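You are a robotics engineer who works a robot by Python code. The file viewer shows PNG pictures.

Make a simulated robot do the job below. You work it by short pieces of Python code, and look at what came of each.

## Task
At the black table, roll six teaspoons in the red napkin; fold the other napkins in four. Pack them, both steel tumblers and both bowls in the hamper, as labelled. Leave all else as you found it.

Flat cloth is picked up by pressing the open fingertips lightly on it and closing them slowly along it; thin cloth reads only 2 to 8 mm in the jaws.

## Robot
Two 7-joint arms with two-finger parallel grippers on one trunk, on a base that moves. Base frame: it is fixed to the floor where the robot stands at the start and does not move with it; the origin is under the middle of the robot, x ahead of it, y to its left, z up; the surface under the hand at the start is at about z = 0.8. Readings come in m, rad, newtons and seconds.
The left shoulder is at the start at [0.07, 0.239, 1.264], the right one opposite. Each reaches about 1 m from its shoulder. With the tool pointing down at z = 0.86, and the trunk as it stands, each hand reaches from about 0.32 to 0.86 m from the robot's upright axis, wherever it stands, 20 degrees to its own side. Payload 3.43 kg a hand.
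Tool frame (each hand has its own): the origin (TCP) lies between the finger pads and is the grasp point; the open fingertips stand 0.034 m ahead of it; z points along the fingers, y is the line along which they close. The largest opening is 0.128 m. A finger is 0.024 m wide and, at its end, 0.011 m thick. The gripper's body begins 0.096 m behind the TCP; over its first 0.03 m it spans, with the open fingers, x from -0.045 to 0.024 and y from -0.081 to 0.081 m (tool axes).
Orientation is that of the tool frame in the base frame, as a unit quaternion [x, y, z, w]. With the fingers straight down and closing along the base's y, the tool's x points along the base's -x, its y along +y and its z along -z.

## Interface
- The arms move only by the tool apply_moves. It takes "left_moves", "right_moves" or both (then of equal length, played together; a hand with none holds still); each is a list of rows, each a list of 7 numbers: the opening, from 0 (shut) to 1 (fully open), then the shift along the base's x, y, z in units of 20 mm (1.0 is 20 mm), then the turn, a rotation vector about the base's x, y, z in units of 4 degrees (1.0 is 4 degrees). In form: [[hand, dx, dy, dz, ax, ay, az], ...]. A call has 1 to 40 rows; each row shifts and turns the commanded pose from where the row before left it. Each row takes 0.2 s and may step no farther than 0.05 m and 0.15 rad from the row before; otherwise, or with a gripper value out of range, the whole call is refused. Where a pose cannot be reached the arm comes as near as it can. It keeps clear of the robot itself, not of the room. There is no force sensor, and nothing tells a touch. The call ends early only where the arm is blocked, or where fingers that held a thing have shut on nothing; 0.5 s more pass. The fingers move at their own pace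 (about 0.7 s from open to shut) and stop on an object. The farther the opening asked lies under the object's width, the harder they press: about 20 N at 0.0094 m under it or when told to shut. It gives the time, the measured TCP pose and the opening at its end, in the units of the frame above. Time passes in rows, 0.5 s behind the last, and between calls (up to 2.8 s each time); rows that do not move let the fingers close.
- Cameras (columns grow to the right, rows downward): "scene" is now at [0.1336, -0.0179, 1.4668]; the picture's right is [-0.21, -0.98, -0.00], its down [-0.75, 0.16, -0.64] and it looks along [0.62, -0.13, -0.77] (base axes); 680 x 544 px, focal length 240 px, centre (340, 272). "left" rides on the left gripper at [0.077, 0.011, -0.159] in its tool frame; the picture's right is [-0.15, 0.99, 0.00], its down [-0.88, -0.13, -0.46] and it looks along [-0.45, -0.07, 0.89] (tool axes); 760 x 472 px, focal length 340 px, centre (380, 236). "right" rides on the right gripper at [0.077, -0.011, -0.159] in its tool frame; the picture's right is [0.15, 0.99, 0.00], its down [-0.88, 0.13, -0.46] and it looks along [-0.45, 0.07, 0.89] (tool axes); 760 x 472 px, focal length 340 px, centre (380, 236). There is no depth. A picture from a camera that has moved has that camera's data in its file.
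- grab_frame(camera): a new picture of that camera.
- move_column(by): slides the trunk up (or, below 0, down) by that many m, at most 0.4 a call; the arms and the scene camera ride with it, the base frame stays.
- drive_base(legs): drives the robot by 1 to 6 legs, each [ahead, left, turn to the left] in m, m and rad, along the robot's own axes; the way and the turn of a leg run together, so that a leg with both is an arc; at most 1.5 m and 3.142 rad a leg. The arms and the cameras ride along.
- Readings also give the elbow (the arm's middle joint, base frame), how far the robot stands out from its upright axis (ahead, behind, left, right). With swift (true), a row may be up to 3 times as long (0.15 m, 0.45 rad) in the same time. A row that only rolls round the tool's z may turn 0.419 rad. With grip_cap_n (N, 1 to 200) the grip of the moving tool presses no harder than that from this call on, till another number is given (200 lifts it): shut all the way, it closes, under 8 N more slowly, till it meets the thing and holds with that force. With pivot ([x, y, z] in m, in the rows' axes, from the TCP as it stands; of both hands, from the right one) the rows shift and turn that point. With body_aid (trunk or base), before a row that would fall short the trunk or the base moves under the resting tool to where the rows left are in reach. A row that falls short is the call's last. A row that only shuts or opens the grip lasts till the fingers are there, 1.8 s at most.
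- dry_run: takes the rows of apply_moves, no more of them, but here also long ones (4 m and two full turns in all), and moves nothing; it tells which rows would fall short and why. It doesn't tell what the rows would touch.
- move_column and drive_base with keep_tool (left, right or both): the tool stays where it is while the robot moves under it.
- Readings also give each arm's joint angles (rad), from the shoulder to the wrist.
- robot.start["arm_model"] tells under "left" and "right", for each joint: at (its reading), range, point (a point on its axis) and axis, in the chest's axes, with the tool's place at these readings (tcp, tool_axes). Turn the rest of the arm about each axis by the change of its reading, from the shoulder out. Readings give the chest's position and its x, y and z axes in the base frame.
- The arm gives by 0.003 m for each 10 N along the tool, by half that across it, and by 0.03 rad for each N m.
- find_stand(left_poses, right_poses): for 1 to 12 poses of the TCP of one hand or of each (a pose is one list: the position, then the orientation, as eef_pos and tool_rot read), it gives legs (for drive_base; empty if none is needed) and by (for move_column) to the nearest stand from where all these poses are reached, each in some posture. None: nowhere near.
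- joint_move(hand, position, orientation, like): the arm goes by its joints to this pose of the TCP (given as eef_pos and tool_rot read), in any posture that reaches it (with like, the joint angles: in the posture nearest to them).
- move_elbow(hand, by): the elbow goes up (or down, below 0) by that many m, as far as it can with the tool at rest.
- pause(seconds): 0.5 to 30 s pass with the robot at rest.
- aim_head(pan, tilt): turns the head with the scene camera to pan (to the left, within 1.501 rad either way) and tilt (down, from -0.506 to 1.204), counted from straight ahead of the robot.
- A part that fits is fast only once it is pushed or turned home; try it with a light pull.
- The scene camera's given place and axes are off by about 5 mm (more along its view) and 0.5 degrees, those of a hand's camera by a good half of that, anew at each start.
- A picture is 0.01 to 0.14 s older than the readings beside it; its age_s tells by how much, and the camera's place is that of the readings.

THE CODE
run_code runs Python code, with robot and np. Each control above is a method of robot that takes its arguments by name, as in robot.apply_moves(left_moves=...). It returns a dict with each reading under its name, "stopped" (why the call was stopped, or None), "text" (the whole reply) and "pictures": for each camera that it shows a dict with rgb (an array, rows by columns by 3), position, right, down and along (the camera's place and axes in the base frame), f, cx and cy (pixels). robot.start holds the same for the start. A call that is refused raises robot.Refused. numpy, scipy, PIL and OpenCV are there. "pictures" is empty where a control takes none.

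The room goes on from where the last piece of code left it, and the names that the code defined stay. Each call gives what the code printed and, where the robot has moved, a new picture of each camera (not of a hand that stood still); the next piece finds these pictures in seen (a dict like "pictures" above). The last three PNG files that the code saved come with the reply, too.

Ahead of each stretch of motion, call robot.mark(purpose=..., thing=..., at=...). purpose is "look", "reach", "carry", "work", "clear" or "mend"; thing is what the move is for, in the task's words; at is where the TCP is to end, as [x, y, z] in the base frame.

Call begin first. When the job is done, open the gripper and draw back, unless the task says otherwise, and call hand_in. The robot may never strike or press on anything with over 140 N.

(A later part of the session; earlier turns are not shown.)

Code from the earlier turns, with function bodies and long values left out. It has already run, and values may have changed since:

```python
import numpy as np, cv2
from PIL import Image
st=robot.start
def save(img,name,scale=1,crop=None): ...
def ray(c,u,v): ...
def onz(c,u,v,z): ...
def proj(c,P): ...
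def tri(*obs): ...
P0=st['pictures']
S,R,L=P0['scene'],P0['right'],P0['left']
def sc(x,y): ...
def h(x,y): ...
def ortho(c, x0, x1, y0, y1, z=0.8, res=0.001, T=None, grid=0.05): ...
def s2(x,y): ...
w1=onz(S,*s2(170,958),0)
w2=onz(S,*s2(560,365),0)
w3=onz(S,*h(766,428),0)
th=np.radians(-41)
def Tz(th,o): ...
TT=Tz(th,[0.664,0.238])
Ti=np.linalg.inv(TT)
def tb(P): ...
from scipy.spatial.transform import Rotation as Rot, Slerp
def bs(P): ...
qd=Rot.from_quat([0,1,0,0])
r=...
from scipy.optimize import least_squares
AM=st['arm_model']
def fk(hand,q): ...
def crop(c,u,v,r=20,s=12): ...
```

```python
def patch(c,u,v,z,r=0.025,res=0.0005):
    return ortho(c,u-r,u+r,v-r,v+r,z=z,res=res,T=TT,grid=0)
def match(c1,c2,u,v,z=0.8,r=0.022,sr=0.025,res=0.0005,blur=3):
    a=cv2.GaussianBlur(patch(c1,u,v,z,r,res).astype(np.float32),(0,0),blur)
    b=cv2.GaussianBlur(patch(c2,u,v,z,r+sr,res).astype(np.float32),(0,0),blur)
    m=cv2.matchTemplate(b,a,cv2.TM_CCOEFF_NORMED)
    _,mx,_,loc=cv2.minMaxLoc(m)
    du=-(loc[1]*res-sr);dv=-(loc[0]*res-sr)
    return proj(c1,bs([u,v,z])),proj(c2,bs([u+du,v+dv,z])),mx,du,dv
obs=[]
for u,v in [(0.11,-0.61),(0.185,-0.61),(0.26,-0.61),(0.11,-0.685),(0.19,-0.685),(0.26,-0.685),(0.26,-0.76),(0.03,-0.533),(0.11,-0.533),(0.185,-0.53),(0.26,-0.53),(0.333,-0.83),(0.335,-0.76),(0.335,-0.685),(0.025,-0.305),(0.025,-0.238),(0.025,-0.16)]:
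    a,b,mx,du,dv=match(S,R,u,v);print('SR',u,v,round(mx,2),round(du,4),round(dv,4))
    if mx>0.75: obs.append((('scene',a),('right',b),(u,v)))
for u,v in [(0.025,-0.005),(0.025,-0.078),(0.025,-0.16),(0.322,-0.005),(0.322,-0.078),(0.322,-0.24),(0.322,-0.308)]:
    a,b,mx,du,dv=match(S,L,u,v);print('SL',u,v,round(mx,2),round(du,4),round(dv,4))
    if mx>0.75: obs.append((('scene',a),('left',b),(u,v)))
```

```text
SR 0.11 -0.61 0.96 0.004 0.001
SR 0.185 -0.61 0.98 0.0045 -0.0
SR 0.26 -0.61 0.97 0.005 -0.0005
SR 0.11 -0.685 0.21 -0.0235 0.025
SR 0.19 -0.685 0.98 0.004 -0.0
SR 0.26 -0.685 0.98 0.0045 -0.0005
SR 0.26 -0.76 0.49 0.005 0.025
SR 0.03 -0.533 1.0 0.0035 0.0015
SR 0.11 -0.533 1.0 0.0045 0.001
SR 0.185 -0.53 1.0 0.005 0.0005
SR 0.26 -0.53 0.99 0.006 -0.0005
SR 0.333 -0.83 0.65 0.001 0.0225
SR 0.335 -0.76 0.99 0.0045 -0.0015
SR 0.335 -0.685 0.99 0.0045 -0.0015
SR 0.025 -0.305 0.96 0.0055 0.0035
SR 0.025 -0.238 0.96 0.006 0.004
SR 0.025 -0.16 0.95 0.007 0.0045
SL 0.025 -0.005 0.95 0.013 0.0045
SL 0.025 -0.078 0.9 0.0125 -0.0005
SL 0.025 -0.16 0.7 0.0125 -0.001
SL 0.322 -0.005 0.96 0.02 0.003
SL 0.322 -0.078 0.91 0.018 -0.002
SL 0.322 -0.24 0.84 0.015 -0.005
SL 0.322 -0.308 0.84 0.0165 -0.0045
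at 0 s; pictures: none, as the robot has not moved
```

```python
print(len(obs))
CAL={k:np.zeros(6) for k in ('scene','left','right')}
def corr(c,p):
    Rc=np.array([c['right'],c['down'],c['along']]).T
    U,_,Vt=np.linalg.svd(Rc);Rc=U@Vt
    Rn=Rc@Rot.from_rotvec(p[3:]).as_matrix()
    d=dict(c);d['position']=np.array(c['position'])+Rc@p[:3];d['right'],d['down'],d['along']=Rn.T
    return d
OBS=[[(n1,P0[n1],a),(n2,P0[n2],b)] for (n1,a),(n2,b),_ in obs]
OBS.append([('scene',S,np.array(sc(77,472))),('right',R,np.array(h(1370,706))),('left',L,np.array(h(956,194)))])
OBS.append([('right',R,np.array(h(1410,692))),('left',L,np.array(h(1001,157)))])
OBS.append([('right',R,np.array(h(810,573))),('left',L,np.array(h(112,205)))])
OBS.append([('right',R,np.array(h(779,629))),('left',L,np.array(h(143,305)))])
names=['scene','left','right']
def solve(OBS,zfix=None):
    def res(x):
        cal={n:x[6*i:6*i+6] for i,n in enumerate(names)};z=x[18]
        out=[]
        for n in names:
            k=1 if n=='scene' else 0.6
            out+=list(cal[n]/(k*np.array([.004,.004,.007,.007,.007,.007])))
        out.append((z-(0.8 if zfix is None else zfix))/(0.02 if zfix is None else 0.0005))
        for ob in OBS:
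            cs=[corr(c,cal[n]) for n,c,_ in ob]
            ps=np.array([onz(c,*o[2],z) for c,o in zip(cs,ob)])
            w=np.array([ (np.linalg.norm(p-c['position'])/c['f']*0.5)**-2 for p,c in zip(ps,cs)])
            m=(ps*w[:,None]).sum(0)/w.sum()
            for c,o in zip(cs,ob): out+=list((proj(c,m)-o[2])/0.5)
        return np.array(out)
    s=least_squares(res,np.r_[np.zeros(18),0.8],loss='soft_l1',f_scale=2,x_scale=0.005)
    cov=np.linalg.inv(s.jac.T@s.jac)
    return s,cov
s,cov=solve(OBS)
print(s.x[:18].reshape(3,6),s.x[18],np.sqrt(cov[18,18]),np.round(s.fun,1))
for i,n in enumerate(names): CAL[n]=s.x[6*i:6*i+6]
ZT=s.x[18]
Sc,Rc_,Lc=corr(S,CAL['scene']),corr(R,CAL['right']),corr(L,CAL['left'])
for c,pts in ((Rc_,[(1000,0),(1410,692),(85,0),(57,55)]),(Lc,[(1001,157),(805,0),(632,680),(0,668),(190,715)])):
    print([tb(onz(c,*h(*p),ZT))[:2] for p in pts])
print('wall',[tb(onz(Sc,*p,0)) for p in (s2(170,958),s2(560,365),h(766,428))])
print('wallR',[tb(onz(Rc_,*h(*p),0)) for p in ((1163,265),(1519,18))])
```

```text
20
[[ 0.0026 -0.0021  0.0006  0.0072  0.0022  0.0073]
 [ 0.0013 -0.0017  0.0006  0.0012  0.0036 -0.0007]
 [-0.0005  0.0008 -0.0002  0.0004 -0.0017  0.0024]] 0.8041658868403682 0.0041716128226103565 [ 0.6 -0.5  0.1  1.   0.3  1.   0.5 -0.7  0.1  0.3  0.9 -0.2 -0.2  0.3
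 -0.1  0.1 -0.4  0.6  0.2 -0.3 -0.3 -0.  -0.1  0.1  0.   0.   0.   0.1
  0.2  0.   0.1 -0.2 -0.1 -0.  -0.1 -0.1  0.  -0.  -0.  -0.1  0.  -0.
 -0.   0.  -0.1  0.  -0.   0.1  0.1  0.   0.1  0.5  0.2  0.1  0.1  0.
  0.1 -0.   0.1  0.2  0.5 -0.   0.2  0.1 -0.2  0.1 -0.1  0.3 -0.2  0.2
 -0.   0.7 -0.2  0.4  0.  -0.9 -0.4 -0.3 -0.2  0.6  0.2  0.2  0.1 -0.6
 -0.4 -0.2 -0.2  0.3  0.3  0.1  0.1 -0.1  0.5  0.   0.3 -0.4 -0.5 -0.3
 -0.4 -0.3  0.1 -0.  -1.1  0.3  0.6 -0.5  1.4 -0.2 -0.9 -0.1 -0.3  0.6
  0.4  0.   0.1 -0.2 -0.2]
[array([ 0.0063, -0.5652]), array([0.0033, 0.0024]), array([ 0.3251, -0.841 ]), array([ 0.3567, -0.8397])]
[array([0.0043, 0.004 ]), array([ 0.0035, -0.1179]), array([0.4217, 0.0113]), array([ 0.6624, -0.3875]), array([ 0.637, -0.259])]
wall [array([-0.7287, -0.005 ,  0.    ]), array([-0.0676,  0.0145,  0.    ]), array([1.7158, 0.0385, 0.    ])]
wallR [array([-0.2528,  0.0034,  0.    ]), array([-0.8014,  0.0167,  0.    ])]
at 0 s; pictures: none, as the robot has not moved
```

```python
TH=th
Rt=Rot.from_euler('z',TH)
def ori(yaw,tilt=0,tdir=0):
    """tool orientation in TABLE frame: down, yaw deg (0: closing along v, camera to -u); then fingers leaned by tilt deg towards table direction tdir (deg)"""
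    r=Rot.from_euler('z',yaw,degrees=True)*qd
    a=np.array([np.sin(np.radians(tdir)),-np.cos(np.radians(tdir)),0])
    return Rot.from_rotvec(a*np.radians(tilt))*r
print(ori(0,30,0).as_matrix()[:,2],ori(0,30,90).as_matrix()[:,2])
def chestT(stand):
    u,v,hd,dz=stand
    Rm=Rot.from_euler('z',hd,degrees=True).as_matrix()
    return np.array([u,v,1.2639+dz])+Rm@np.array([0.009,-0.002,0]),Rm
def ik(hand,stand,p,r,q0,reg=0.02,elb=None,it=60):
    c,Rm=chestT(stand);pl=Rm.T@(np.array(p)-c);Rl=Rm.T@r.as_matrix()
    rg=np.array(AM[hand]['range']);q=np.array(q0,float)
    for k in range(it):
        pp,RR,pts,axs=fk(hand,q)
        e=np.r_[pl-pp,0.3*Rot.from_matrix(Rl@RR.T).as_rotvec()]
        if np.linalg.norm(e)<2e-4: break
        J=np.vstack([np.cross(axs,pp-pts).T,0.3*axs.T])
        W=np.ones(7)
        for _ in range(3):
            Jw=J*W;dq=W*(Jw.T@np.linalg.solve(Jw@Jw.T+reg**2*np.eye(6),e))
            bad=((q+dq<rg[:,0])&(q<rg[:,0]+1e-3))|((q+dq>rg[:,1])&(q>rg[:,1]-1e-3))
            if not bad.any(): break
            W[bad]=0
        n=np.abs(dq).max()
        q=np.clip(q+dq*min(1,0.3/max(n,1e-9)),rg[:,0],rg[:,1])
    pp,RR,pts,axs=fk(hand,q)
    return q,np.linalg.norm(e),pts@Rm.T+c
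def allik(hand,stand,p,r,n=30,seed=0):
    rng=np.random.default_rng(seed);rg=np.array(AM[hand]['range']);out=[]
    for i in range(n):
        q0=np.array([rng.uniform(0,1.8),rng.uniform(0,1.4),rng.uniform(-1.6,0.5),rng.uniform(.5,2),rng.uniform(-1.5,1.5),-1.5,rng.uniform(-2,2)])
        q,e,pts=ik(hand,stand,p,r,q0)
        if e<1e-3 and q[5]<0: out.append((q,pts))
    return sorted(out,key=lambda a:a[1][3][2])
st0=(-0.345,-0.615,41.2,0)
print(ik('left',st0,tb(st['left_eef_pos']),ori(41),st['left_joint angles']))
for stand in [(-0.25,-0.47,41,0),(-0.22,-0.50,30,0),(-0.22,-0.48,25,-0.05)]:
    print(stand)
    for hand,p,r in [('right',(0.553,-0.18,0.835),ori(90)),('right',(0.1,-0.155,0.835),ori(90)),('left',(0.04,-0.075,0.835),ori(90)),('left',(0.04,-0.075,0.835),ori(-90))]:
        o=allik(hand,stand,p,r,15)
        print(' ',hand,p,len(o))
        for a in ([o[0],o[len(o)//2],o[-1]] if o else []): print('    ',np.round(a[0],2),np.round(a[1][3],2))
```

```text
[ 0.5    0.    -0.866] [ 0.     0.5   -0.866]
(array([ 1.2154,  0.2223, -0.8748,  1.2743,  1.0123, -2.0071,  0.7979]), np.float64(8.164592057655896e-05), array([[-0.3967, -0.4442,  1.2644],
       [-0.4469, -0.3869,  1.2643],
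       [-0.377 , -0.2881,  1.2212],
       [-0.1884, -0.0677,  1.1382],
       [-0.0815, -0.0487,  1.1682],
       [ 0.1252, -0.0658,  1.2649],
       [ 0.1252, -0.0658,  1.2099]]))
(-0.25, -0.47, 41, 0)
  right (0.553, -0.18, 0.835) 14
     [ 1.06 -0.    0.37  0.59 -0.32 -1.62 -1.05] [ 0.26 -0.36  1.08]
     [ 1.11  0.26 -0.7   0.59  0.73 -1.56 -0.72] [ 0.31 -0.42  1.1 ]
     [ 1.28  0.35 -1.49  0.59  1.44 -1.34 -0.61] [ 0.34 -0.43  1.15]
  right (0.1, -0.155, 0.835) 11
     [ 0.7   0.18 -1.06  1.89  0.77 -2.01  0.44] [ 0.21 -0.45  0.95]
     [ 0.85  0.24 -1.25  1.89  0.92 -1.86  0.58] [ 0.26 -0.44  0.99]
     [ 1.19  0.28 -1.66  1.89  1.16 -1.51  0.78] [ 0.31 -0.41  1.11]
  left (0.04, -0.075, 0.835) 9
     [ 0.63  0.41 -0.93  2.03  0.83 -2.    2.01] [-0.26  0.04  0.95]
     [ 0.76  0.49 -1.1   2.03  0.93 -1.87  2.12] [-0.25  0.07  0.99]
     [ 0.98  0.55 -1.39  2.03  1.06 -1.66  2.26] [-0.24  0.12  1.06]
  left (0.04, -0.075, 0.835) 8
     [ 0.63  0.41 -0.92  2.03  0.82 -2.   -1.13] [-0.26  0.04  0.95]
     [ 0.88  0.53 -1.27  2.03  1.01 -1.75 -0.93] [-0.25  0.1   1.03]
     [ 1.19  0.56 -1.66  2.03  1.15 -1.46 -0.78] [-0.22  0.14  1.12]
(-0.22, -0.5, 30, 0)
  right (0.553, -0.18, 0.835) 0
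  right (0.1, -0.155, 0.835) 10
     [ 0.71 -0.11 -1.13  1.66  0.66 -2.    0.3 ] [ 0.17 -0.46  0.95]
     [ 0.91 -0.04 -1.37  1.66  0.92 -1.81  0.5 ] [ 0.24 -0.46  1.01]
     [ 1.18 -0.02 -1.67  1.66  1.18 -1.52  0.67] [ 0.28 -0.44  1.1 ]
  left (0.04, -0.075, 0.835) 9
     [ 0.4   0.65 -0.64  2.2   0.84 -2.    2.  ] [-0.26  0.03  0.95]
     [ 0.51  0.74 -0.81  2.2   0.93 -1.88  2.11] [-0.25  0.07  0.99]
     [ 0.92  0.89 -1.36  2.2   1.07 -1.56  2.32] [-0.23  0.13  1.09]
  left (0.04, -0.075, 0.835) 9
     [ 0.4   0.64 -0.64  2.2   0.84 -2.01 -1.14] [-0.26  0.03  0.95]
     [ 0.54  0.76 -0.85  2.2   0.94 -1.86 -1.01] [-0.25  0.08  0.99]
     [ 1.14  0.9  -1.65  2.2   1.11 -1.4  -0.74] [-0.2   0.15  1.14]
(-0.22, -0.48, 25, -0.05)
  right (0.553, -0.18, 0.835) 0
  right (0.1, -0.155, 0.835) 9
     [ 0.86 -0.13 -1.24  1.72  0.87 -2.    0.43] [ 0.21 -0.45  0.95]
     [ 1.   -0.09 -1.38  1.72  1.02 -1.86  0.54] [ 0.24 -0.45  0.99]
     [ 1.23 -0.08 -1.62  1.72  1.24 -1.59  0.67] [ 0.28 -0.44  1.07]
  left (0.04, -0.075, 0.835) 8
     [ 0.48  0.78 -0.68  2.36  1.03 -2.01  2.25] [-0.22  0.1   0.94]
     [ 0.54  0.83 -0.77  2.36  1.06 -1.94  2.29] [-0.22  0.11  0.96]
     [ 0.95  0.98 -1.31  2.36  1.15 -1.62  2.46] [-0.2   0.17  1.07]
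  left (0.04, -0.075, 0.835) 9
     [ 0.48  0.78 -0.68  2.36  1.03 -2.01 -0.89] [-0.22  0.1   0.94]
     [ 0.55  0.84 -0.79  2.36  1.06 -1.93 -0.84] [-0.22  0.12  0.97]
     [ 1.14  0.99 -1.55  2.36  1.17 -1.5  -0.63] [-0.18  0.18  1.11]
at 0 s; pictures: none, as the robot has not moved
```

```python
def low(hand,stand,p,r,n=8):
    o=allik(hand,stand,p,r,n)
    if not o: return None
    q,pts=o[0]
    # slide the elbow down along the self motion
    for k in range(15):
        pp,RR,P,axs=fk(hand,q);J=np.vstack([np.cross(axs,pp-P).T,axs.T]);nv=np.linalg.svd(J)[2][-1]
        dz=(fk(hand,q+0.01*nv)[2][3]-P[3])[2]
        q2,e,p2=ik(hand,stand,p,r,np.clip(q-np.sign(dz)*0.1*nv,*np.array(AM[hand]['range']).T))
        if e>1e-3 or p2[3][2]>pts[3][2]-1e-3: break
        q,pts=q2,p2
    return q,pts
def show(stand,L_):
    print(stand)
    for hand,p,r in L_:
        o=low(hand,stand,p,r)
        print('  ',hand,p,None if o is None else (np.round(o[0],2),np.round(o[1][3],2)))
A_=[('right',(0.553,-0.19,0.835),ori(90)),('right',(0.51,-0.255,0.835),ori(0)),('right',(0.275,-0.42,0.835),ori(90)),('right',(0.255,-0.155,0.835),ori(90)),
    ('left',(-0.17,-0.2,0.8),ori(41)),('left',(0.31,-0.075,0.835),ori(90)),('left',(0.19,-0.075,0.86),ori(90)),('left',(0.05,-0.15,0.88),ori(70)),('right',(0.31,-0.245,0.835),ori(90))]
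for stand in [(-0.22,-0.52,42,0),(-0.22,-0.52,42,0.12),(-0.3,-0.58,35,0.05),(-0.28,-0.55,25,0.1)]:
    show(stand,A_)
```

```text
(-0.22, -0.52, 42, 0)
   right (0.553, -0.19, 0.835) (array([ 1.03,  0.08, -0.13,  0.63,  0.15, -1.66, -0.83]), array([ 0.3 , -0.42,  1.07]))
   right (0.51, -0.255, 0.835) (array([ 0.77,  0.02,  0.13,  1.16, -0.08, -1.94,  0.6 ]), array([ 0.24, -0.44,  0.98]))
   right (0.275, -0.42, 0.835) (array([ 0.36,  0.66, -0.58,  2.21,  0.84, -2.01,  0.07]), array([ 0.27, -0.74,  0.95]))
   right (0.255, -0.155, 0.835) (array([ 0.7 ,  0.11, -0.73,  1.57,  0.58, -2.01, -0.02]), array([ 0.23, -0.47,  0.95]))
   left (-0.17, -0.2, 0.8) None
   left (0.31, -0.075, 0.835) (array([ 0.78, -0.33, -0.2 ,  1.03, -0.09, -1.87,  1.19]), array([ 0. , -0.2,  1. ]))
   left (0.19, -0.075, 0.86) (array([ 0.77,  0.17, -0.79,  1.6 ,  0.7 , -2.01,  1.73]), array([-0.12, -0.05,  0.98]))
   left (0.05, -0.15, 0.88) (array([ 0.77,  0.44, -1.05,  2.15,  0.99, -2.01,  1.87]), array([-0.21,  0.02,  0.99]))
   right (0.31, -0.245, 0.835) (array([ 0.64,  0.33, -0.69,  1.74,  0.7 , -2.01, -0.04]), array([ 0.28, -0.56,  0.95]))
(-0.22, -0.52, 42, 0.12)
   right (0.553, -0.19, 0.835) None
   right (0.51, -0.255, 0.835) (array([ 0.73,  0.07,  0.02,  0.89,  0.04, -1.62,  0.67]), array([ 0.25, -0.46,  1.09]))
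   right (0.275, -0.42, 0.835) (array([ 0.02,  0.09, -0.03,  1.99,  0.1 , -2.01, -0.77]), array([ 0.05, -0.65,  0.96]))
   right (0.255, -0.155, 0.835) (array([ 0.45, -0.13, -0.36,  1.35,  0.05, -1.82, -0.44]), array([ 0.11, -0.46,  1.02]))
   left (-0.17, -0.2, 0.8) (array([-0.43,  0.14, -0.22,  2.27,  0.03, -1.82,  0.24]), array([-0.47, -0.35,  0.98]))
   left (0.31, -0.075, 0.835) (array([ 0.79, -0.26, -0.37,  0.71,  0.08, -1.53,  1.28]), array([-0.01, -0.18,  1.12]))
   left (0.19, -0.075, 0.86) (array([ 0.47, -0.12, -0.35,  1.4 ,  0.06, -1.89,  1.22]), array([-0.12, -0.19,  1.02]))
   left (0.05, -0.15, 0.88) (array([ 0.35,  0.28, -0.75,  1.97,  0.48, -2.01,  1.39]), array([-0.27, -0.11,  1.  ]))
   right (0.31, -0.245, 0.835) (array([ 0.36, -0.03, -0.2 ,  1.53,  0.04, -1.89, -0.62]), array([ 0.12, -0.51,  1.  ]))
(-0.3, -0.58, 35, 0.05)
   right (0.553, -0.19, 0.835) None
   right (0.51, -0.255, 0.835) None
   right (0.275, -0.42, 0.835) (array([ 0.45,  0.29, -0.45,  1.74,  0.48, -2.01, -0.42]), array([ 0.13, -0.7 ,  0.96]))
   right (0.255, -0.155, 0.835) (array([ 0.81, -0.27, -0.36,  0.86,  0.08, -1.71, -0.51]), array([ 0.09, -0.45,  1.06]))
   left (-0.17, -0.2, 0.8) (array([-0.12,  0.44, -0.36,  2.32,  0.4 , -2.01,  0.72]), array([-0.49, -0.21,  0.92]))
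   left (0.31, -0.075, 0.835) None
   left (0.19, -0.075, 0.86) (array([ 0.68, -0.13, -0.1 ,  1.24, -0.03, -1.93,  1.11]), array([-0.1 , -0.22,  1.01]))
   left (0.05, -0.15, 0.88) (array([ 0.6 ,  0.4 , -0.74,  1.88,  0.75, -2.01,  1.52]), array([-0.26, -0.08,  1.  ]))
   right (0.31, -0.245, 0.835) (array([ 0.71, -0.14, -0.26,  1.12,  0.07, -1.84, -0.66]), array([ 0.11, -0.51,  1.01]))
(-0.28, -0.55, 25, 0.1)
   right (0.553, -0.19, 0.835) None
   right (0.51, -0.255, 0.835) None
   right (0.275, -0.42, 0.835) (array([ 0.35, -0.02, -0.31,  1.61,  0.09, -1.96, -0.8 ]), array([ 0.04, -0.64,  0.97]))
   right (0.255, -0.155, 0.835) (array([ 0.82, -0.4 , -0.5 ,  0.63,  0.12, -1.52, -0.52]), array([ 0.09, -0.44,  1.12]))
   left (-0.17, -0.2, 0.8) (array([-0.42, -0.15,  0.22,  2.33, -0.05, -1.88,  0.  ]), array([-0.42, -0.41,  0.96]))
   left (0.31, -0.075, 0.835) (array([ 0.78, -0.08, -0.02,  0.84, -0.04, -1.63,  1.2 ]), array([-0.01, -0.2 ,  1.09]))
   left (0.19, -0.075, 0.86) (array([ 0.48, -0.06,  0.06,  1.47, -0.08, -1.95,  1.08]), array([-0.1 , -0.23,  1.  ]))
   left (0.05, -0.15, 0.88) (array([ 0.29,  0.46, -0.51,  2.03,  0.6 , -2.01,  1.49]), array([-0.26, -0.08,  1.  ]))
   right (0.31, -0.245, 0.835) (array([ 0.7 , -0.23, -0.43,  0.95,  0.11, -1.68, -0.65]), array([ 0.1 , -0.51,  1.07]))
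at 0 s; pictures: none, as the robot has not moved
```

```python
A_=[('left',(0.553,-0.175,0.835),ori(90)),('left',(0.553,-0.175,0.92),ori(90)),('left',(0.51,-0.255,0.835),ori(0)),('left',(0.255,-0.155,0.835),ori(90)),('left',(0.255,-0.155,0.90),ori(90)),('left',(0.31,-0.075,0.835),ori(90)),('left',(0.19,-0.075,0.86),ori(90)),
 ('right',(0.275,-0.42,0.835),ori(90)),('right',(0.42,-0.34,0.835),ori(23)),('right',(0.255,-0.155,0.835),ori(90)),('right',(0.31,-0.245,0.835),ori(90))]
for stand in [(-0.21,-0.48,0,0.1),(-0.21,-0.50,0,0.1),(-0.33,-0.5,0,0.12)]:
    show(stand,A_)
```

```text
(-0.21, -0.48, 0, 0.1)
   left (0.553, -0.175, 0.835) (array([ 0.92,  0.03,  0.25,  0.58, -0.18, -1.49,  1.41]), array([ 0.22, -0.22,  1.13]))
   left (0.553, -0.175, 0.92) (array([ 0.9 ,  0.03,  0.18,  0.86, -0.12, -1.76,  1.41]), array([ 0.22, -0.22,  1.12]))
   left (0.51, -0.255, 0.835) (array([ 0.72,  0.02, -0.1 ,  0.96,  0.09, -1.68,  0.07]), array([ 0.17, -0.23,  1.07]))
   left (0.255, -0.155, 0.835) (array([ 0.2 , -0.2 ,  0.46,  1.92, -0.3 , -2.01,  1.02]), array([-0.02, -0.31,  0.96]))
   left (0.255, -0.155, 0.9) (array([ 0.21,  0.58, -0.28,  2.04,  0.69, -2.01,  2.1 ]), array([-0.03, -0.01,  1.02]))
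   left (0.31, -0.075, 0.835) (array([ 0.28,  0.07,  0.37,  1.7 , -0.04, -1.99,  1.17]), array([ 0.01, -0.2 ,  0.96]))
   left (0.19, -0.075, 0.86) (array([ 0.34, -0.3 ,  0.89,  2.07, -0.51, -2.01,  0.5 ]), array([ 0.02, -0.35,  0.98]))
   right (0.275, -0.42, 0.835) (array([ 0.32, -0.18, -0.65,  1.58,  0.06, -1.95, -0.88]), array([ 0.02, -0.62,  0.98]))
   right (0.42, -0.34, 0.835) (array([ 0.74, -0.4 , -0.51,  0.76,  0.08, -1.59,  0.24]), array([ 0.15, -0.54,  1.1 ]))
   right (0.255, -0.155, 0.835) None
   right (0.31, -0.245, 0.835) (array([ 0.7 , -0.4 , -1.  ,  0.92,  0.4 , -1.62, -0.54]), array([ 0.12, -0.53,  1.08]))
(-0.21, -0.5, 0, 0.1)
   left (0.553, -0.175, 0.835) (array([ 0.93,  0.05,  0.26,  0.55, -0.18, -1.48,  1.39]), array([ 0.23, -0.23,  1.13]))
   left (0.553, -0.175, 0.92) (array([ 0.9 ,  0.06,  0.17,  0.85, -0.1 , -1.75,  1.4 ]), array([ 0.22, -0.23,  1.13]))
   left (0.51, -0.255, 0.835) (array([ 0.72,  0.07, -0.13,  0.96,  0.13, -1.68,  0.06]), array([ 0.17, -0.24,  1.07]))
   left (0.255, -0.155, 0.835) (array([ 0.22, -0.18,  0.5 ,  1.91, -0.29, -2.01,  0.98]), array([-0.02, -0.32,  0.96]))
   left (0.255, -0.155, 0.9) (array([ 0.19,  0.59, -0.22,  2.03,  0.68, -2.01,  2.04]), array([-0.04, -0.03,  1.02]))
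   left (0.31, -0.075, 0.835) (array([ 0.3 ,  0.07,  0.43,  1.67, -0.07, -1.98,  1.11]), array([ 0.02, -0.22,  0.97]))
   left (0.19, -0.075, 0.86) (array([ 0.36, -0.27,  0.93,  2.04, -0.5 , -2.01,  0.47]), array([ 0.03, -0.35,  0.98]))
   right (0.275, -0.42, 0.835) (array([ 0.34, -0.21, -0.67,  1.54,  0.06, -1.93, -0.86]), array([ 0.03, -0.63,  0.98]))
   right (0.42, -0.34, 0.835) (array([ 0.81, -0.4 , -0.67,  0.66,  0.24, -1.52,  0.32]), array([ 0.16, -0.55,  1.12]))
   right (0.255, -0.155, 0.835) None
   right (0.31, -0.245, 0.835) (array([ 0.87, -0.4 , -1.32,  0.82,  0.75, -1.48, -0.4 ]), array([ 0.16, -0.54,  1.12]))
(-0.33, -0.5, 0, 0.12)
   left (0.553, -0.175, 0.835) None
   left (0.553, -0.175, 0.92) None
   left (0.51, -0.255, 0.835) None
   left (0.255, -0.155, 0.835) (array([ 0.37,  0.12,  0.13,  1.49,  0.06, -1.88,  1.42]), array([-0.07, -0.21,  1.  ]))
   left (0.255, -0.155, 0.9) (array([ 0.49, -0.12,  0.45,  1.62, -0.33, -2.01,  1.07]), array([-0.03, -0.3 ,  1.02]))
   left (0.31, -0.075, 0.835) (array([ 0.56,  0.12,  0.36,  1.18, -0.09, -1.75,  1.19]), array([-0.  , -0.2 ,  1.04]))
   left (0.19, -0.075, 0.86) (array([ 0.31,  0.07,  0.44,  1.68, -0.08, -1.99,  1.1 ]), array([-0.1 , -0.22,  0.99]))
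   right (0.275, -0.42, 0.835) (array([ 0.59, -0.27, -0.55,  1.06,  0.11, -1.69, -0.96]), array([-0.  , -0.61,  1.06]))
   right (0.42, -0.34, 0.835) None
   right (0.255, -0.155, 0.835) None
   right (0.31, -0.245, 0.835) None
at 0 s; pictures: none, as the robot has not moved
```

```python
SA=(-0.225,-0.51,41.2,0.12)
show(SA,[('right',(u,-0.155,0.835),ori(90,t,0)) for u in (0.23,0.15) for t in (-30,0,30,55)])
show((-0.32,-0.59,41.2,0.08),[('right',(u,-0.155,0.835),ori(90,t,0)) for u in (0.23,0.12) for t in (-30,0,30,55)])
def fkT(hand,stand,q):
    c,Rm=chestT(stand);p,RR,P,_=fk(hand,q);return Rm@p+c,Rm@RR,P@Rm.T+c
s1=(-0.345,-0.615,41.2,0.12)
qa=np.array(st['left_joint angles']);qb=np.array([-0.35,0.1,-0.1,2.1,0.05,-1.75,0.6])
for t in np.linspace(0,1,9):
    p,RR,P=fkT('left',s1,qa+(qb-qa)*t);print(round(t,2),p,P[3],RR[:,2])
print(fkT('left',SA,qb))
```

```text
(-0.225, -0.51, 41.2, 0.12)
   right (0.23, -0.155, 0.835) (array([ 0.6 , -0.06, -0.31,  1.04,  0.59, -1.9 , -0.46]), array([ 0.17, -0.44,  1.05]))
   right (0.23, -0.155, 0.835) (array([ 0.43, -0.11, -0.44,  1.41,  0.1 , -1.84, -0.38]), array([ 0.1 , -0.46,  1.01]))
   right (0.23, -0.155, 0.835) (array([ 0.29, -0.15, -0.63,  1.49, -0.46, -1.69, -0.29]), array([ 0.05, -0.48,  0.99]))
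   right (0.23, -0.155, 0.835) (array([ 0.18, -0.22, -0.68,  1.35, -1.01, -1.48, -0.13]), array([-0.01, -0.49,  0.98]))
   right (0.15, -0.155, 0.835) (array([ 0.46, -0.11, -0.36,  1.26,  0.57, -1.94, -0.34]), array([ 0.11, -0.46,  1.02]))
   right (0.15, -0.155, 0.835) (array([ 0.34, -0.14, -0.57,  1.52,  0.08, -1.89, -0.25]), array([ 0.07, -0.47,  1.  ]))
   right (0.15, -0.155, 0.835) (array([ 0.24, -0.17, -0.79,  1.54, -0.48, -1.78, -0.16]), array([ 0.02, -0.49,  0.98]))
   right (0.15, -0.155, 0.835) (array([ 0.22, -0.19, -0.98,  1.35, -0.88, -1.72,  0.03]), array([ 0.  , -0.49,  0.98]))
(-0.32, -0.59, 41.2, 0.08)
   right (0.23, -0.155, 0.835) None
   right (0.23, -0.155, 0.835) (array([ 0.75, -0.18, -0.33,  0.93,  0.11, -1.7 , -0.48]), array([ 0.07, -0.45,  1.06]))
   right (0.23, -0.155, 0.835) (array([ 0.57, -0.23, -0.49,  1.14, -0.41, -1.57, -0.35]), array([ 0.01, -0.48,  1.01]))
   right (0.23, -0.155, 0.835) (array([ 0.47, -0.26, -0.61,  1.06, -0.87, -1.42, -0.14]), array([-0.03, -0.49,  0.99]))
   right (0.12, -0.155, 0.835) (array([ 0.78, -0.16, -0.37,  0.8 ,  0.62, -1.81, -0.41]), array([ 0.08, -0.45,  1.07]))
   right (0.12, -0.155, 0.835) (array([ 0.58, -0.24, -0.45,  1.2 ,  0.06, -1.83, -0.34]), array([ 0.01, -0.47,  1.02]))
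   right (0.12, -0.155, 0.835) (array([ 0.46, -0.27, -0.68,  1.29, -0.42, -1.72, -0.22]), array([-0.04, -0.49,  0.99]))
   right (0.12, -0.155, 0.835) (array([ 0.39, -0.31, -0.8 ,  1.14, -0.88, -1.6 , -0.05]), array([-0.08, -0.49,  0.98]))
0.0 [ 0.1232 -0.0641  1.1544] [-0.19   -0.0662  1.2589] [ 0.0068  0.0038 -1.    ]
0.12 [ 0.1124 -0.0938  1.0769] [-0.2098 -0.0897  1.1842] [ 0.0394 -0.0438 -0.9983]
0.25 [ 0.0912 -0.1235  1.0075] [-0.2401 -0.1223  1.1164] [ 0.0755 -0.0873 -0.9934]
0.38 [ 0.0594 -0.1511  0.9459] [-0.2799 -0.1628  1.058 ] [ 0.1096 -0.1192 -0.9869]
0.5 [ 0.0164 -0.1755  0.8916] [-0.3276 -0.2101  1.0114] [ 0.1348 -0.1333 -0.9819]
0.62 [-0.0386 -0.1962  0.8445] [-0.3815 -0.2626  0.9783] [ 0.1432 -0.1263 -0.9817]
0.75 [-0.1064 -0.214   0.8057] [-0.4394 -0.3185  0.9603] [ 0.1264 -0.0985 -0.9871]
0.88 [-0.1872 -0.2298  0.7771] [-0.4992 -0.3758  0.958 ] [ 0.077  -0.0529 -0.9957]
1.0 [-0.2798 -0.2447  0.7623] [-0.5584 -0.4326  0.972 ] [-0.0093  0.0053 -1.    ]
(array([-0.1598, -0.1397,  0.7623]), array([[-0.3788, -0.9254, -0.0093],
       [-0.9255,  0.3788,  0.0053],
       [-0.0014,  0.0106, -1.    ]]), array([[-0.2767, -0.3392,  1.3844],
       [-0.3269, -0.2819,  1.3843],
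       [-0.3679, -0.3009,  1.264 ],
       [-0.4384, -0.3276,  0.972 ],
       [-0.346 , -0.2646,  0.9586],
       [-0.1576, -0.141 ,  0.9982],
       [-0.1581, -0.1407,  0.9432]]))
at 0 s; pictures: none, as the robot has not moved
```

```python
LAST=dict(st)
CMD={}
def sync(hand,r=None):
    r=r or LAST
    o=CMD[hand]['o'] if hand in CMD else 0.128
    CMD[hand]=dict(p=tb(r[hand+'_eef_pos']),r=Rt.inv()*Rot.from_quat(r[hand+'_tool_rot']),o=o)
for hd in ('left','right'): sync(hd)
def meas(hand): return tb(LAST[hand+'_eef_pos']),Rt.inv()*Rot.from_quat(LAST[hand+'_tool_rot'])
def stand():
    x,y,a=LAST['robot x, y, heading'];p=tb([x,y,0]);return (p[0],p[1],np.degrees(a-TH),LAST['chest position'][2]-1.2639)
PICS=[]
def upd(r,hands=('left','right'),quiet=False):
    LAST.update({k:v for k,v in r.items() if k!='pictures'})
    for k,c in r.get('pictures',{}).items(): PICS.append((k,c,r.get('time_s')))
    if r['stopped']: print('STOPPED:',r['stopped'])
    if quiet: return
    for hd in hands:
        p,rr=meas(hd)
        print('%.1f'%LAST['time_s'],hd,'p',p,'err mm',np.round((p-CMD[hd]['p'])*1000,1),'deg',np.round(np.degrees((rr*CMD[hd]['r'].inv()).as_rotvec()),1),'open',LAST[hd+'_opening'],'elb',np.round(tb(LAST[hd+'_elbow']),2),'q',np.round(LAST[hd+'_joint angles'],2))
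def W(p=None,r=None,o=None,n=None,v=0.04,d=None,w=0.13): return dict(p=p,r=r,o=o,n=n,v=v,d=d,w=w)
def expand(hand,wps):
    c=dict(CMD[hand]);out=[]
    for w in wps:
        p=np.array(w['p'],float) if w['p'] is not None else c['p']+(np.array(w['d'],float) if w['d'] is not None else 0)
        r=w['r'] if w['r'] is not None else c['r'];o=w['o'] if w['o'] is not None else c['o']
        rv=(r*c['r'].inv()).as_rotvec()
        n=w['n'] or max(1,int(np.ceil(max(np.linalg.norm(p-c['p'])/w['v'],np.linalg.norm(rv)/w['w'])-1e-6)))
        for i in range(1,n+1):
            t=i/n;out.append(dict(p=c['p']+(p-c['p'])*t,r=Rot.from_rotvec(rv*t)*c['r'],o=c['o']+(o-c['o'])*t))
        c=out[-1]
    return out
def torows(c,ps):
    rows=[]
    for s_ in ps:
        dp=Rt.apply(s_['p']-c['p'])/0.02;dr=np.degrees(Rt.apply((s_['r']*c['r'].inv()).as_rotvec()))/4
        rows.append([float(np.clip(s_['o']/0.128,0,1))]+[float(x) for x in np.r_[dp,dr]]);c=s_
    return rows
def go(left=None,right=None,dry=False,check=True,quiet=False,**kw):
    ps={h_:expand(h_,w) for h_,w in (('left',left),('right',right)) if w}
    n=max(len(v) for v in ps.values())
    for h_ in ps: ps[h_]+=[ps[h_][-1]]*(n-len(ps[h_]))
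    for i in range(0,n,40):
        a={h_+'_moves':torows(CMD[h_],ps[h_][i:i+40]) for h_ in ps}
        if check or dry:
            d=robot.dry_run(**a)
            if 'every row is in reach' not in d['text']:
                print('DRY:',d['text'])
                if not dry and 'body_aid' not in kw: raise RuntimeError('dry run fails')
            elif dry: print('dry ok',n)
        if dry: return
        r=robot.apply_moves(**a,**kw)
        for h_ in ps: CMD[h_]=ps[h_][min(i+39,n-1)]
        upd(r,tuple(ps),quiet)
        if r['stopped']:
            print(r['text']);raise RuntimeError('stopped')
    return r
def mark(purpose,thing,at): robot.mark(purpose=purpose,thing=thing,at=[float(x) for x in bs(at)])
def body(r):
    upd(r,quiet=True)
    for hd in ('left','right'): sync(hd)
    upd(dict(r,pictures={}));print('stand',np.round(stand(),3),LAST['stands out'])
def cam(name,fresh=True):
    c=robot.grab_frame(camera=name)['pictures'][name];PICS.append((name,c,LAST['time_s']))
    return corr(c,CAL[name])
mark('reach','teaspoons',(0.275,-0.42,0.9))
body(robot.move_column(by=0.12))
mark('clear','left arm, away from the wall',(-0.32,-0.30,0.78))
go(left=[W((0.04,-0.2,1.02),ori(55),0.06)])
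```

```text
2.2 left p [ 0.1262 -0.0656  1.1481] err mm [0. 0. 0.] deg [0. 0. 0.] open 0.128 elb [-0.19 -0.07  1.26] q [ 1.22  0.23 -0.86  1.29  1.01 -2.02  0.8 ]
2.2 right p [ 0.1733 -0.5387  1.1409] err mm [0. 0. 0.] deg [0. 0. 0.] open 0.128 elb [ 0.26 -0.84  1.24] q [ 0.96  0.91 -0.8   2.34 -1.66  2.   -1.88]
stand [-0.348 -0.614 41.229  0.12 ] [0.77, 0.3, 0.4, 0.65]
STOPPED: stopped in row 4 (left hand): the arm was blocked; the commanded pose is now the measured one
4.2 left p [ 0.1011 -0.1195  1.1024] err mm [61.1 80.5 82.4] deg [  0.3   0.  -10.3] open 0.0825 elb [-0.22 -0.07  1.23] q [ 1.14  0.28 -0.97  1.5   1.07 -1.97  1.06]
time_s: 4.2
left_eef_pos: [0.6619, 0.0815, 1.1024]
left_tool_rot: [-0.032, 0.999, 0.002, 0.002]
left_opening: 0.0825
left_joint angles: [1.136, 0.279, -0.969, 1.503, 1.073, -1.969, 1.058]
left_elbow: [0.459, 0.33, 1.225]
right_eef_pos: [0.4421, -0.2813, 1.1416]
right_tool_rot: [0.002, 1.0, 0.0, -0.002]
right_opening: 0.128
right_joint angles: [0.96, 0.904, -0.799, 2.337, -1.665, 2.009, -1.873]
right_elbow: [0.313, -0.563, 1.24]
left joints allow a turn about the tool's z of: [4.189, -1.92]
trunk travel left (down, up): [-0.864, 0.076]
robot x, y, heading: [0.0024, -0.0015, -0.003]
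stands out: [0.72, 0.3, 0.42, 0.64]
chest position: [0.0065, -0.0008, 1.3838]
chest axes: [[1.0, -0.0022, -0.0048], [0.0022, 1.0, 0.0001], [0.0048, -0.0001, 1.0]]
head pan, tilt: [-0.209, 0.876]
stopped in row 4 (left hand): the arm was blocked; the commanded pose is now the measured one
Traceback (most recent call last):
  File "code14", line 69, in <module>
    go(left=[W((0.04,-0.2,1.02),ori(55),0.06)])
    ~~^^^^^^^^^^^^^^^^^^^^^^^^^^^^^^^^^^^^^^^^^
  File "code14", line 56, in go
    print(r['text']);raise RuntimeError('stopped')
                     ^^^^^^^^^^^^^^^^^^^^^^^^^^^^^
RuntimeError: stopped
at 4 s; pictures: scene, right, left
```

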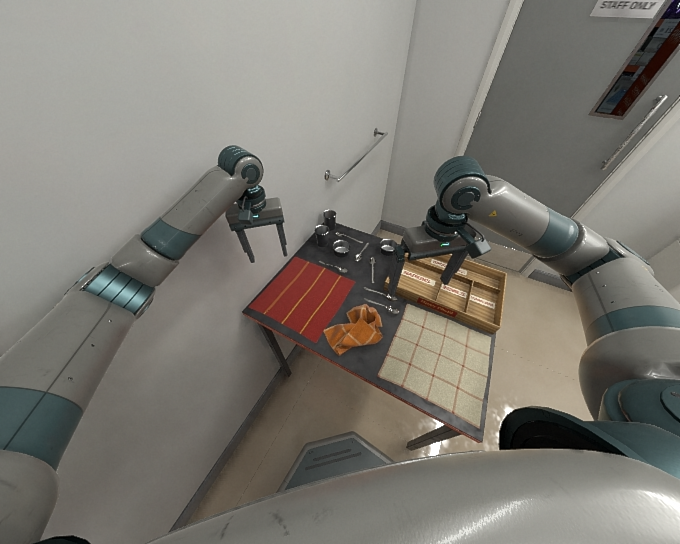

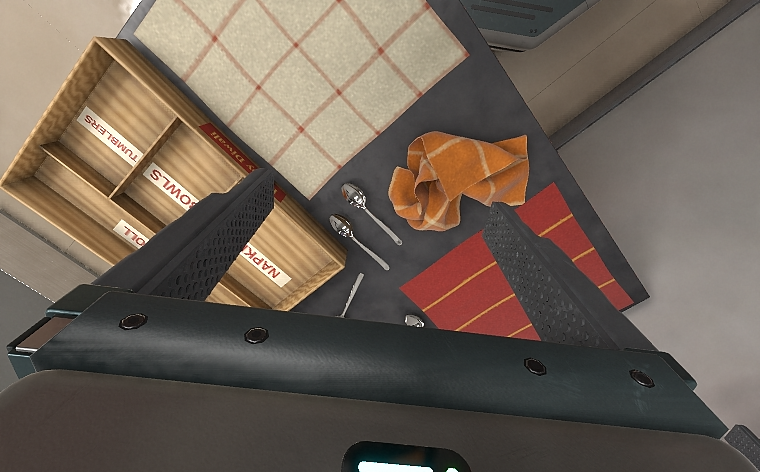

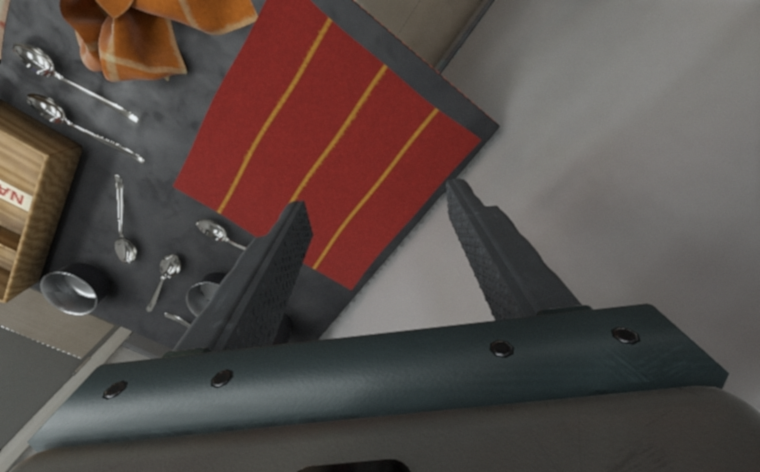

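```python
sync('left');CMD['left']['o']=0.0825
s1=stand();print(s1,meas('left')[0],tb(LAST['left_elbow']))
qa=np.array(LAST['left_joint angles'])
for qb in (np.array([-0.6,0.1,-0.1,2.35,0.05,-1.75,0.6]),np.array([-0.55,0.05,-0.05,2.2,0.0,-1.65,0.6])):
    for t in np.linspace(0,1,11):
        p,RR,P=fkT('left',s1,qa+(qb-qa)*t);print(round(t,2),p,P[3],RR[:,2])
    p,RR,P=fkT('left',SA,qb);print('in A',p,P[3],P[5])
```

```text
(np.float64(-0.3421897208321595), np.float64(-0.6148015980434735), np.float64(40.82811266146075), 0.1198999999999999) [ 0.1011 -0.1195  1.1024] [-0.2151 -0.0651  1.225 ]
0.0 [ 0.1044 -0.1202  1.1081] [-0.2086 -0.0624  1.2259] [ 0.0079  0.0097 -1.    ]
0.1 [ 0.0924 -0.1541  1.0506] [-0.2282 -0.0871  1.1624] [ 0.0451 -0.0504 -0.9978]
0.2 [ 0.0739 -0.1864  1.0003] [-0.2558 -0.1186  1.1047] [ 0.0853 -0.1074 -0.9906]
0.3 [ 0.0491 -0.2157  0.9564] [-0.2906 -0.1561  1.0547] [ 0.1257 -0.1552 -0.9799]
0.4 [ 0.0177 -0.2408  0.918 ] [-0.3317 -0.1987  1.0138] [ 0.1626 -0.1881 -0.9687]
0.5 [-0.021  -0.2615  0.8844] [-0.3777 -0.2455  0.9835] [ 0.1911 -0.2024 -0.9605]
0.6 [-0.0678 -0.2778  0.8552] [-0.4273 -0.2951  0.9646] [ 0.2055 -0.1969 -0.9587]
0.7 [-0.1235 -0.2906  0.8308] [-0.4788 -0.3463  0.958 ] [ 0.1996 -0.1724 -0.9646]
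0.8 [-0.1883 -0.301   0.8126] [-0.5307 -0.3976  0.9639] [ 0.1674 -0.1322 -0.977 ]
0.9 [-0.262  -0.3099  0.8028] [-0.5813 -0.4478  0.9823] [ 0.1048 -0.0804 -0.9913]
1.0 [-0.343 -0.318  0.804] [-0.629  -0.4953  1.0129] [ 0.0106 -0.0215 -0.9998]
in A [-0.2277 -0.2132  0.8041] [-0.5125 -0.3924  1.013 ] [-0.2302 -0.2081  1.04  ]
0.0 [ 0.1044 -0.1202  1.1081] [-0.2086 -0.0624  1.2259] [ 0.0079  0.0097 -1.    ]
0.1 [ 0.0979 -0.1515  1.0524] [-0.2257 -0.0876  1.1641] [ 0.0557 -0.0517 -0.9972]
0.2 [ 0.085  -0.1807  1.0025] [-0.2505 -0.1193  1.1076] [ 0.1045 -0.1084 -0.9887]
0.3 [ 0.0653 -0.2064  0.9575] [-0.2824 -0.1568  1.0581] [ 0.1512 -0.1535 -0.9766]
0.4 [ 0.0382 -0.2277  0.9164] [-0.3203 -0.1993  1.0171] [ 0.192  -0.1817 -0.9645]
0.5 [ 0.0026 -0.2444  0.8784] [-0.3631 -0.2459  0.986 ] [ 0.2215 -0.1898 -0.9566]
0.6 [-0.0426 -0.2571  0.8432] [-0.4095 -0.2955  0.9656] [ 0.2336 -0.1771 -0.9561]
0.7 [-0.0986 -0.2668  0.8116] [-0.4582 -0.3468  0.9567] [ 0.2214 -0.1458 -0.9643]
0.8 [-0.1661 -0.2751  0.7853] [-0.5076 -0.3986  0.9597] [ 0.1792 -0.1    -0.9788]
0.9 [-0.245  -0.2831  0.7671] [-0.5561 -0.4495  0.9748] [ 0.103  -0.045  -0.9937]
1.0 [-0.3337 -0.2919  0.7605] [-0.6023 -0.4984  1.0015] [-0.0076  0.0141 -0.9999]
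in A [-0.2186 -0.1871  0.7606] [-0.4858 -0.3953  1.0016] [-0.2167 -0.1904  0.9965]
at 4 s; pictures: none, as the robot has not moved
```

```python
def jmove(hand,p,r,like):
    res=robot.joint_move(hand=hand,position=[float(x) for x in bs(p)],orientation=[float(x) for x in (Rt*r).as_quat()],like=[float(x) for x in like])
    upd(res,quiet=True);sync(hand);upd(dict(res,pictures={}),(hand,));return res
qb=np.array([-0.6,0.1,-0.1,2.33,0.05,-1.73,0.6])
p,RR,P=fkT('left',stand(),qb)
U,_,Vt=np.linalg.svd(RR)
mark('mend','left arm, away from the wall',p)
r=jmove('left',p,Rot.from_matrix(U@Vt),qb)
print(r['text'])
```

```text
STOPPED: stopped (left hand): the arm was blocked; the commanded pose is now the measured one
STOPPED: stopped (left hand): the arm was blocked; the commanded pose is now the measured one
4.8 left p [ 0.1017 -0.1226  1.1031] err mm [0. 0. 0.] deg [0. 0. 0.] open 0.0825 elb [-0.22 -0.07  1.23] q [ 1.14  0.28 -0.98  1.51  1.08 -1.97  1.07]
time_s: 4.8
left_eef_pos: [0.6603, 0.0788, 1.1031]
left_tool_rot: [-0.033, 0.999, 0.003, 0.003]
left_opening: 0.0825
left_joint angles: [1.14, 0.279, -0.977, 1.508, 1.079, -1.967, 1.066]
left_elbow: [0.459, 0.33, 1.226]
right_eef_pos: [0.441, -0.2832, 1.1413]
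right_tool_rot: [0.002, 1.0, 0.001, -0.002]
right_opening: 0.128
right_joint angles: [0.956, 0.911, -0.798, 2.34, -1.665, 2.005, -1.876]
right_elbow: [0.312, -0.565, 1.241]
trunk travel left (down, up): [-0.864, 0.076]
robot x, y, heading: [0.0026, -0.0013, -0.003]
stands out: [0.71, 0.3, 0.41, 0.65]
chest position: [0.0062, -0.0016, 1.384]
chest axes: [[1.0, -0.0018, -0.0044], [0.0018, 1.0, 0.0008], [0.0044, -0.0008, 1.0]]
head pan, tilt: [-0.209, 0.876]
stopped (left hand): the arm was blocked; the commanded pose is now the measured one
at 5 s; pictures: scene
```

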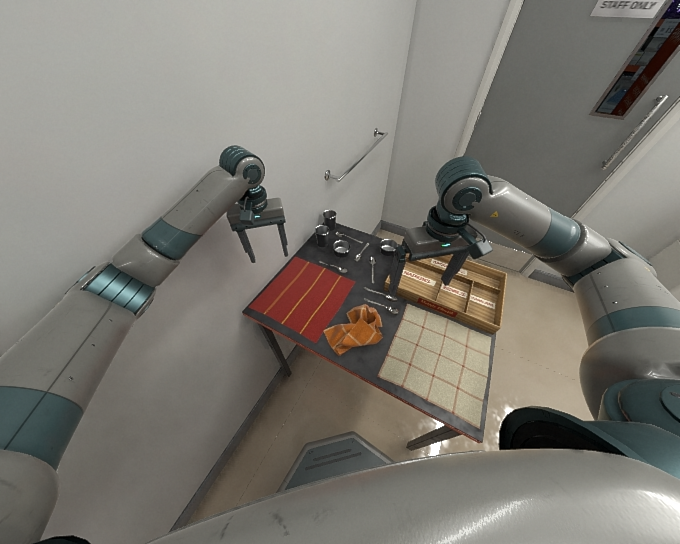

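```python
mark('mend','left arm, away from the wall',(0.10,-0.18,1.10))
r=robot.drive_base(legs=[[-0.04,-0.046,0.0]])
body(r)
```

```text
6.6 left p [ 0.1014 -0.1824  1.102 ] err mm [0. 0. 0.] deg [0. 0. 0.] open 0.0825 elb [-0.22 -0.13  1.23] q [ 1.14  0.28 -0.98  1.51  1.08 -1.97  1.07]
6.6 right p [ 0.1739 -0.5988  1.1416] err mm [0. 0. 0.] deg [0. 0. 0.] open 0.128 elb [ 0.26 -0.9   1.24] q [ 0.96  0.91 -0.8   2.34 -1.66  2.01 -1.87]
stand [-0.341 -0.677 41.     0.12 ] [0.72, 0.3, 0.42, 0.65]
at 7 s; pictures: scene, right, left
```

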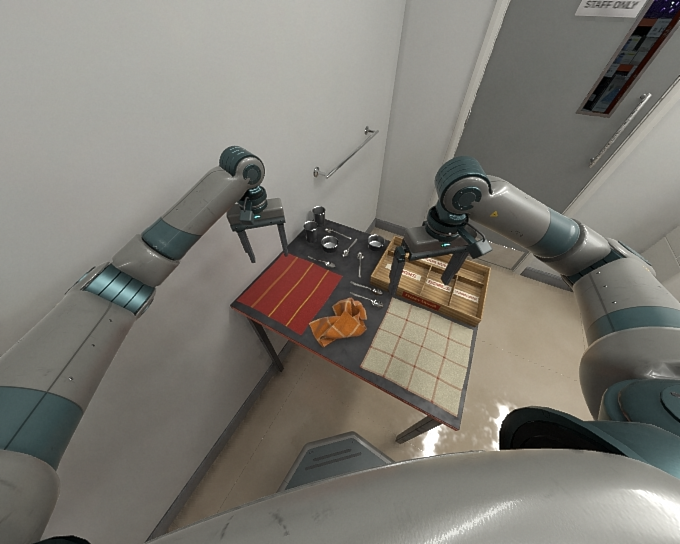

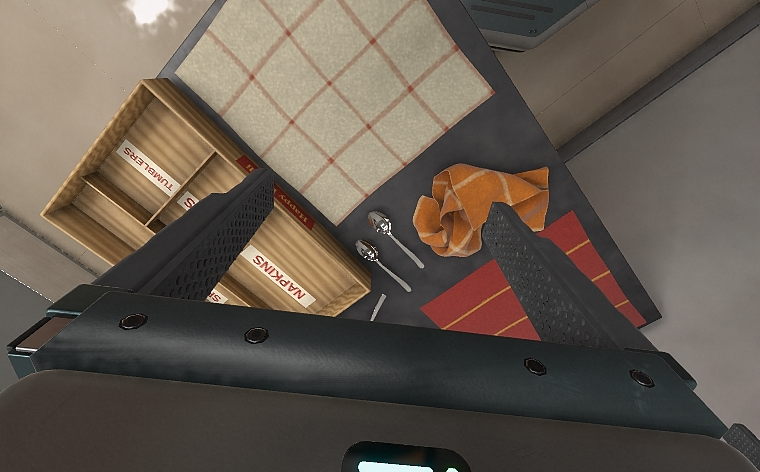

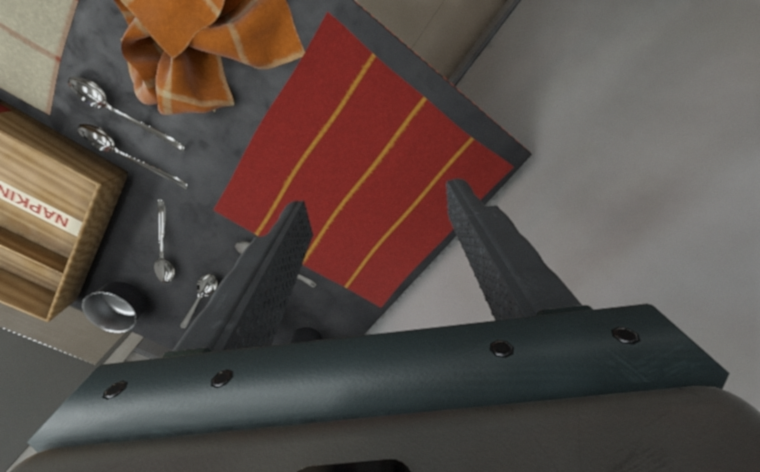

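```python
p,RR,P=fkT('left',stand(),qb)
U,_,Vt=np.linalg.svd(RR)
mark('clear','left arm, away from the wall',p)
r=jmove('left',p,Rot.from_matrix(U@Vt),qb)
print(r['text'])
```

```text
12.4 left p [-0.3422 -0.3803  0.7977] err mm [0. 0. 0.] deg [0. 0. 0.] open 0.0825 elb [-0.63 -0.56  1.01] q [-0.59  0.09 -0.1   2.33  0.04 -1.74  0.6 ]
time_s: 12.4
left_eef_pos: [0.1562, 0.1755, 0.7977]
left_tool_rot: [-0.224, 0.974, -0.011, -0.005]
left_opening: 0.0825
left_joint angles: [-0.586, 0.091, -0.101, 2.33, 0.044, -1.735, 0.597]
left_elbow: [-0.179, 0.228, 1.011]
right_eef_pos: [0.4011, -0.3292, 1.1419]
right_tool_rot: [0.001, 1.0, 0.001, -0.001]
right_opening: 0.128
right_joint angles: [0.958, 0.908, -0.799, 2.33, -1.669, 2.005, -1.883]
right_elbow: [0.274, -0.61, 1.24]
trunk travel left (down, up): [-0.865, 0.075]
robot x, y, heading: [-0.038, -0.0493, -0.002]
stands out: [0.49, 0.3, 0.33, 0.65]
chest position: [-0.0375, -0.0482, 1.3837]
chest axes: [[1.0, -0.0011, -0.0016], [0.0011, 1.0, 0.0009], [0.0016, -0.0009, 1.0]]
head pan, tilt: [-0.209, 0.876]
at 12 s; pictures: scene, left
```

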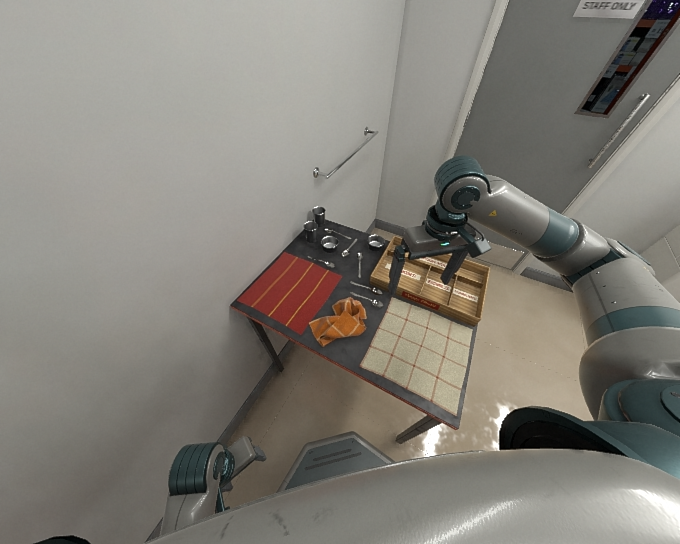

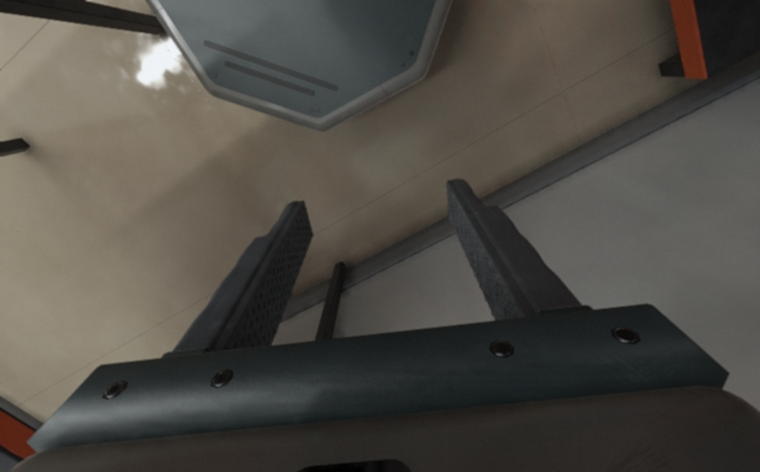

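```python
c=corr(seen['left'],CAL['left'])
print('leg',tb(onz(c,662,68,0)),'base',tb(onz(c,700,78,0)),tb(onz(c,700,78,0.3)),'table legs',tb(onz(c,342,264,0)),tb(onz(c,28,145,0)),tb(onz(c,165,25,0)))
print('wall',[tb(onz(c,*p,0)) for p in ((450,213),(755,53))])
print('basecorners',[np.round(onz(c,*p,0.25)-np.r_[LAST['robot x, y, heading'][:2],0],2) for p in ((212,92),(324,128),(425,78),(452,0),(150,0))])
save(seen['left']['rgb'],'l.png',2)
c=corr(seen['scene'],CAL['scene'])
Image.fromarray(ortho(c,-0.05,0.72,-0.9,0.05,z=ZT,T=TT)).save('o.png')
show((-0.225,-0.52,41,0.12),[('right',(0.275,-0.425,0.92),ori(90))])
```

```text
leg [-0.9676 -0.0875  0.    ] base [-1.0432 -0.0151  0.    ] [-0.8371 -0.1498  0.3   ] table legs [ 0.0376 -0.0245  0.    ] [ 0.5826 -0.8031 -0.    ] [ 0.0279 -0.8033  0.    ]
wall [array([-0.3452, -0.0061,  0.    ]), array([-1.165 , -0.0056,  0.    ])]
basecorners [array([ 0.26, -0.1 ,  0.25]), array([0.26, 0.12, 0.25]), array([0.12, 0.28, 0.25]), array([-0.01,  0.28,  0.25]), array([ 0.15, -0.22,  0.25])]
(-0.225, -0.52, 41, 0.12)
   right (0.275, -0.425, 0.92) (array([ 0.26,  0.57, -0.5 ,  2.14,  0.7 , -2.  , -0.09]), array([ 0.23, -0.74,  1.04]))
at 12 s; pictures: l.png, o.png
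```

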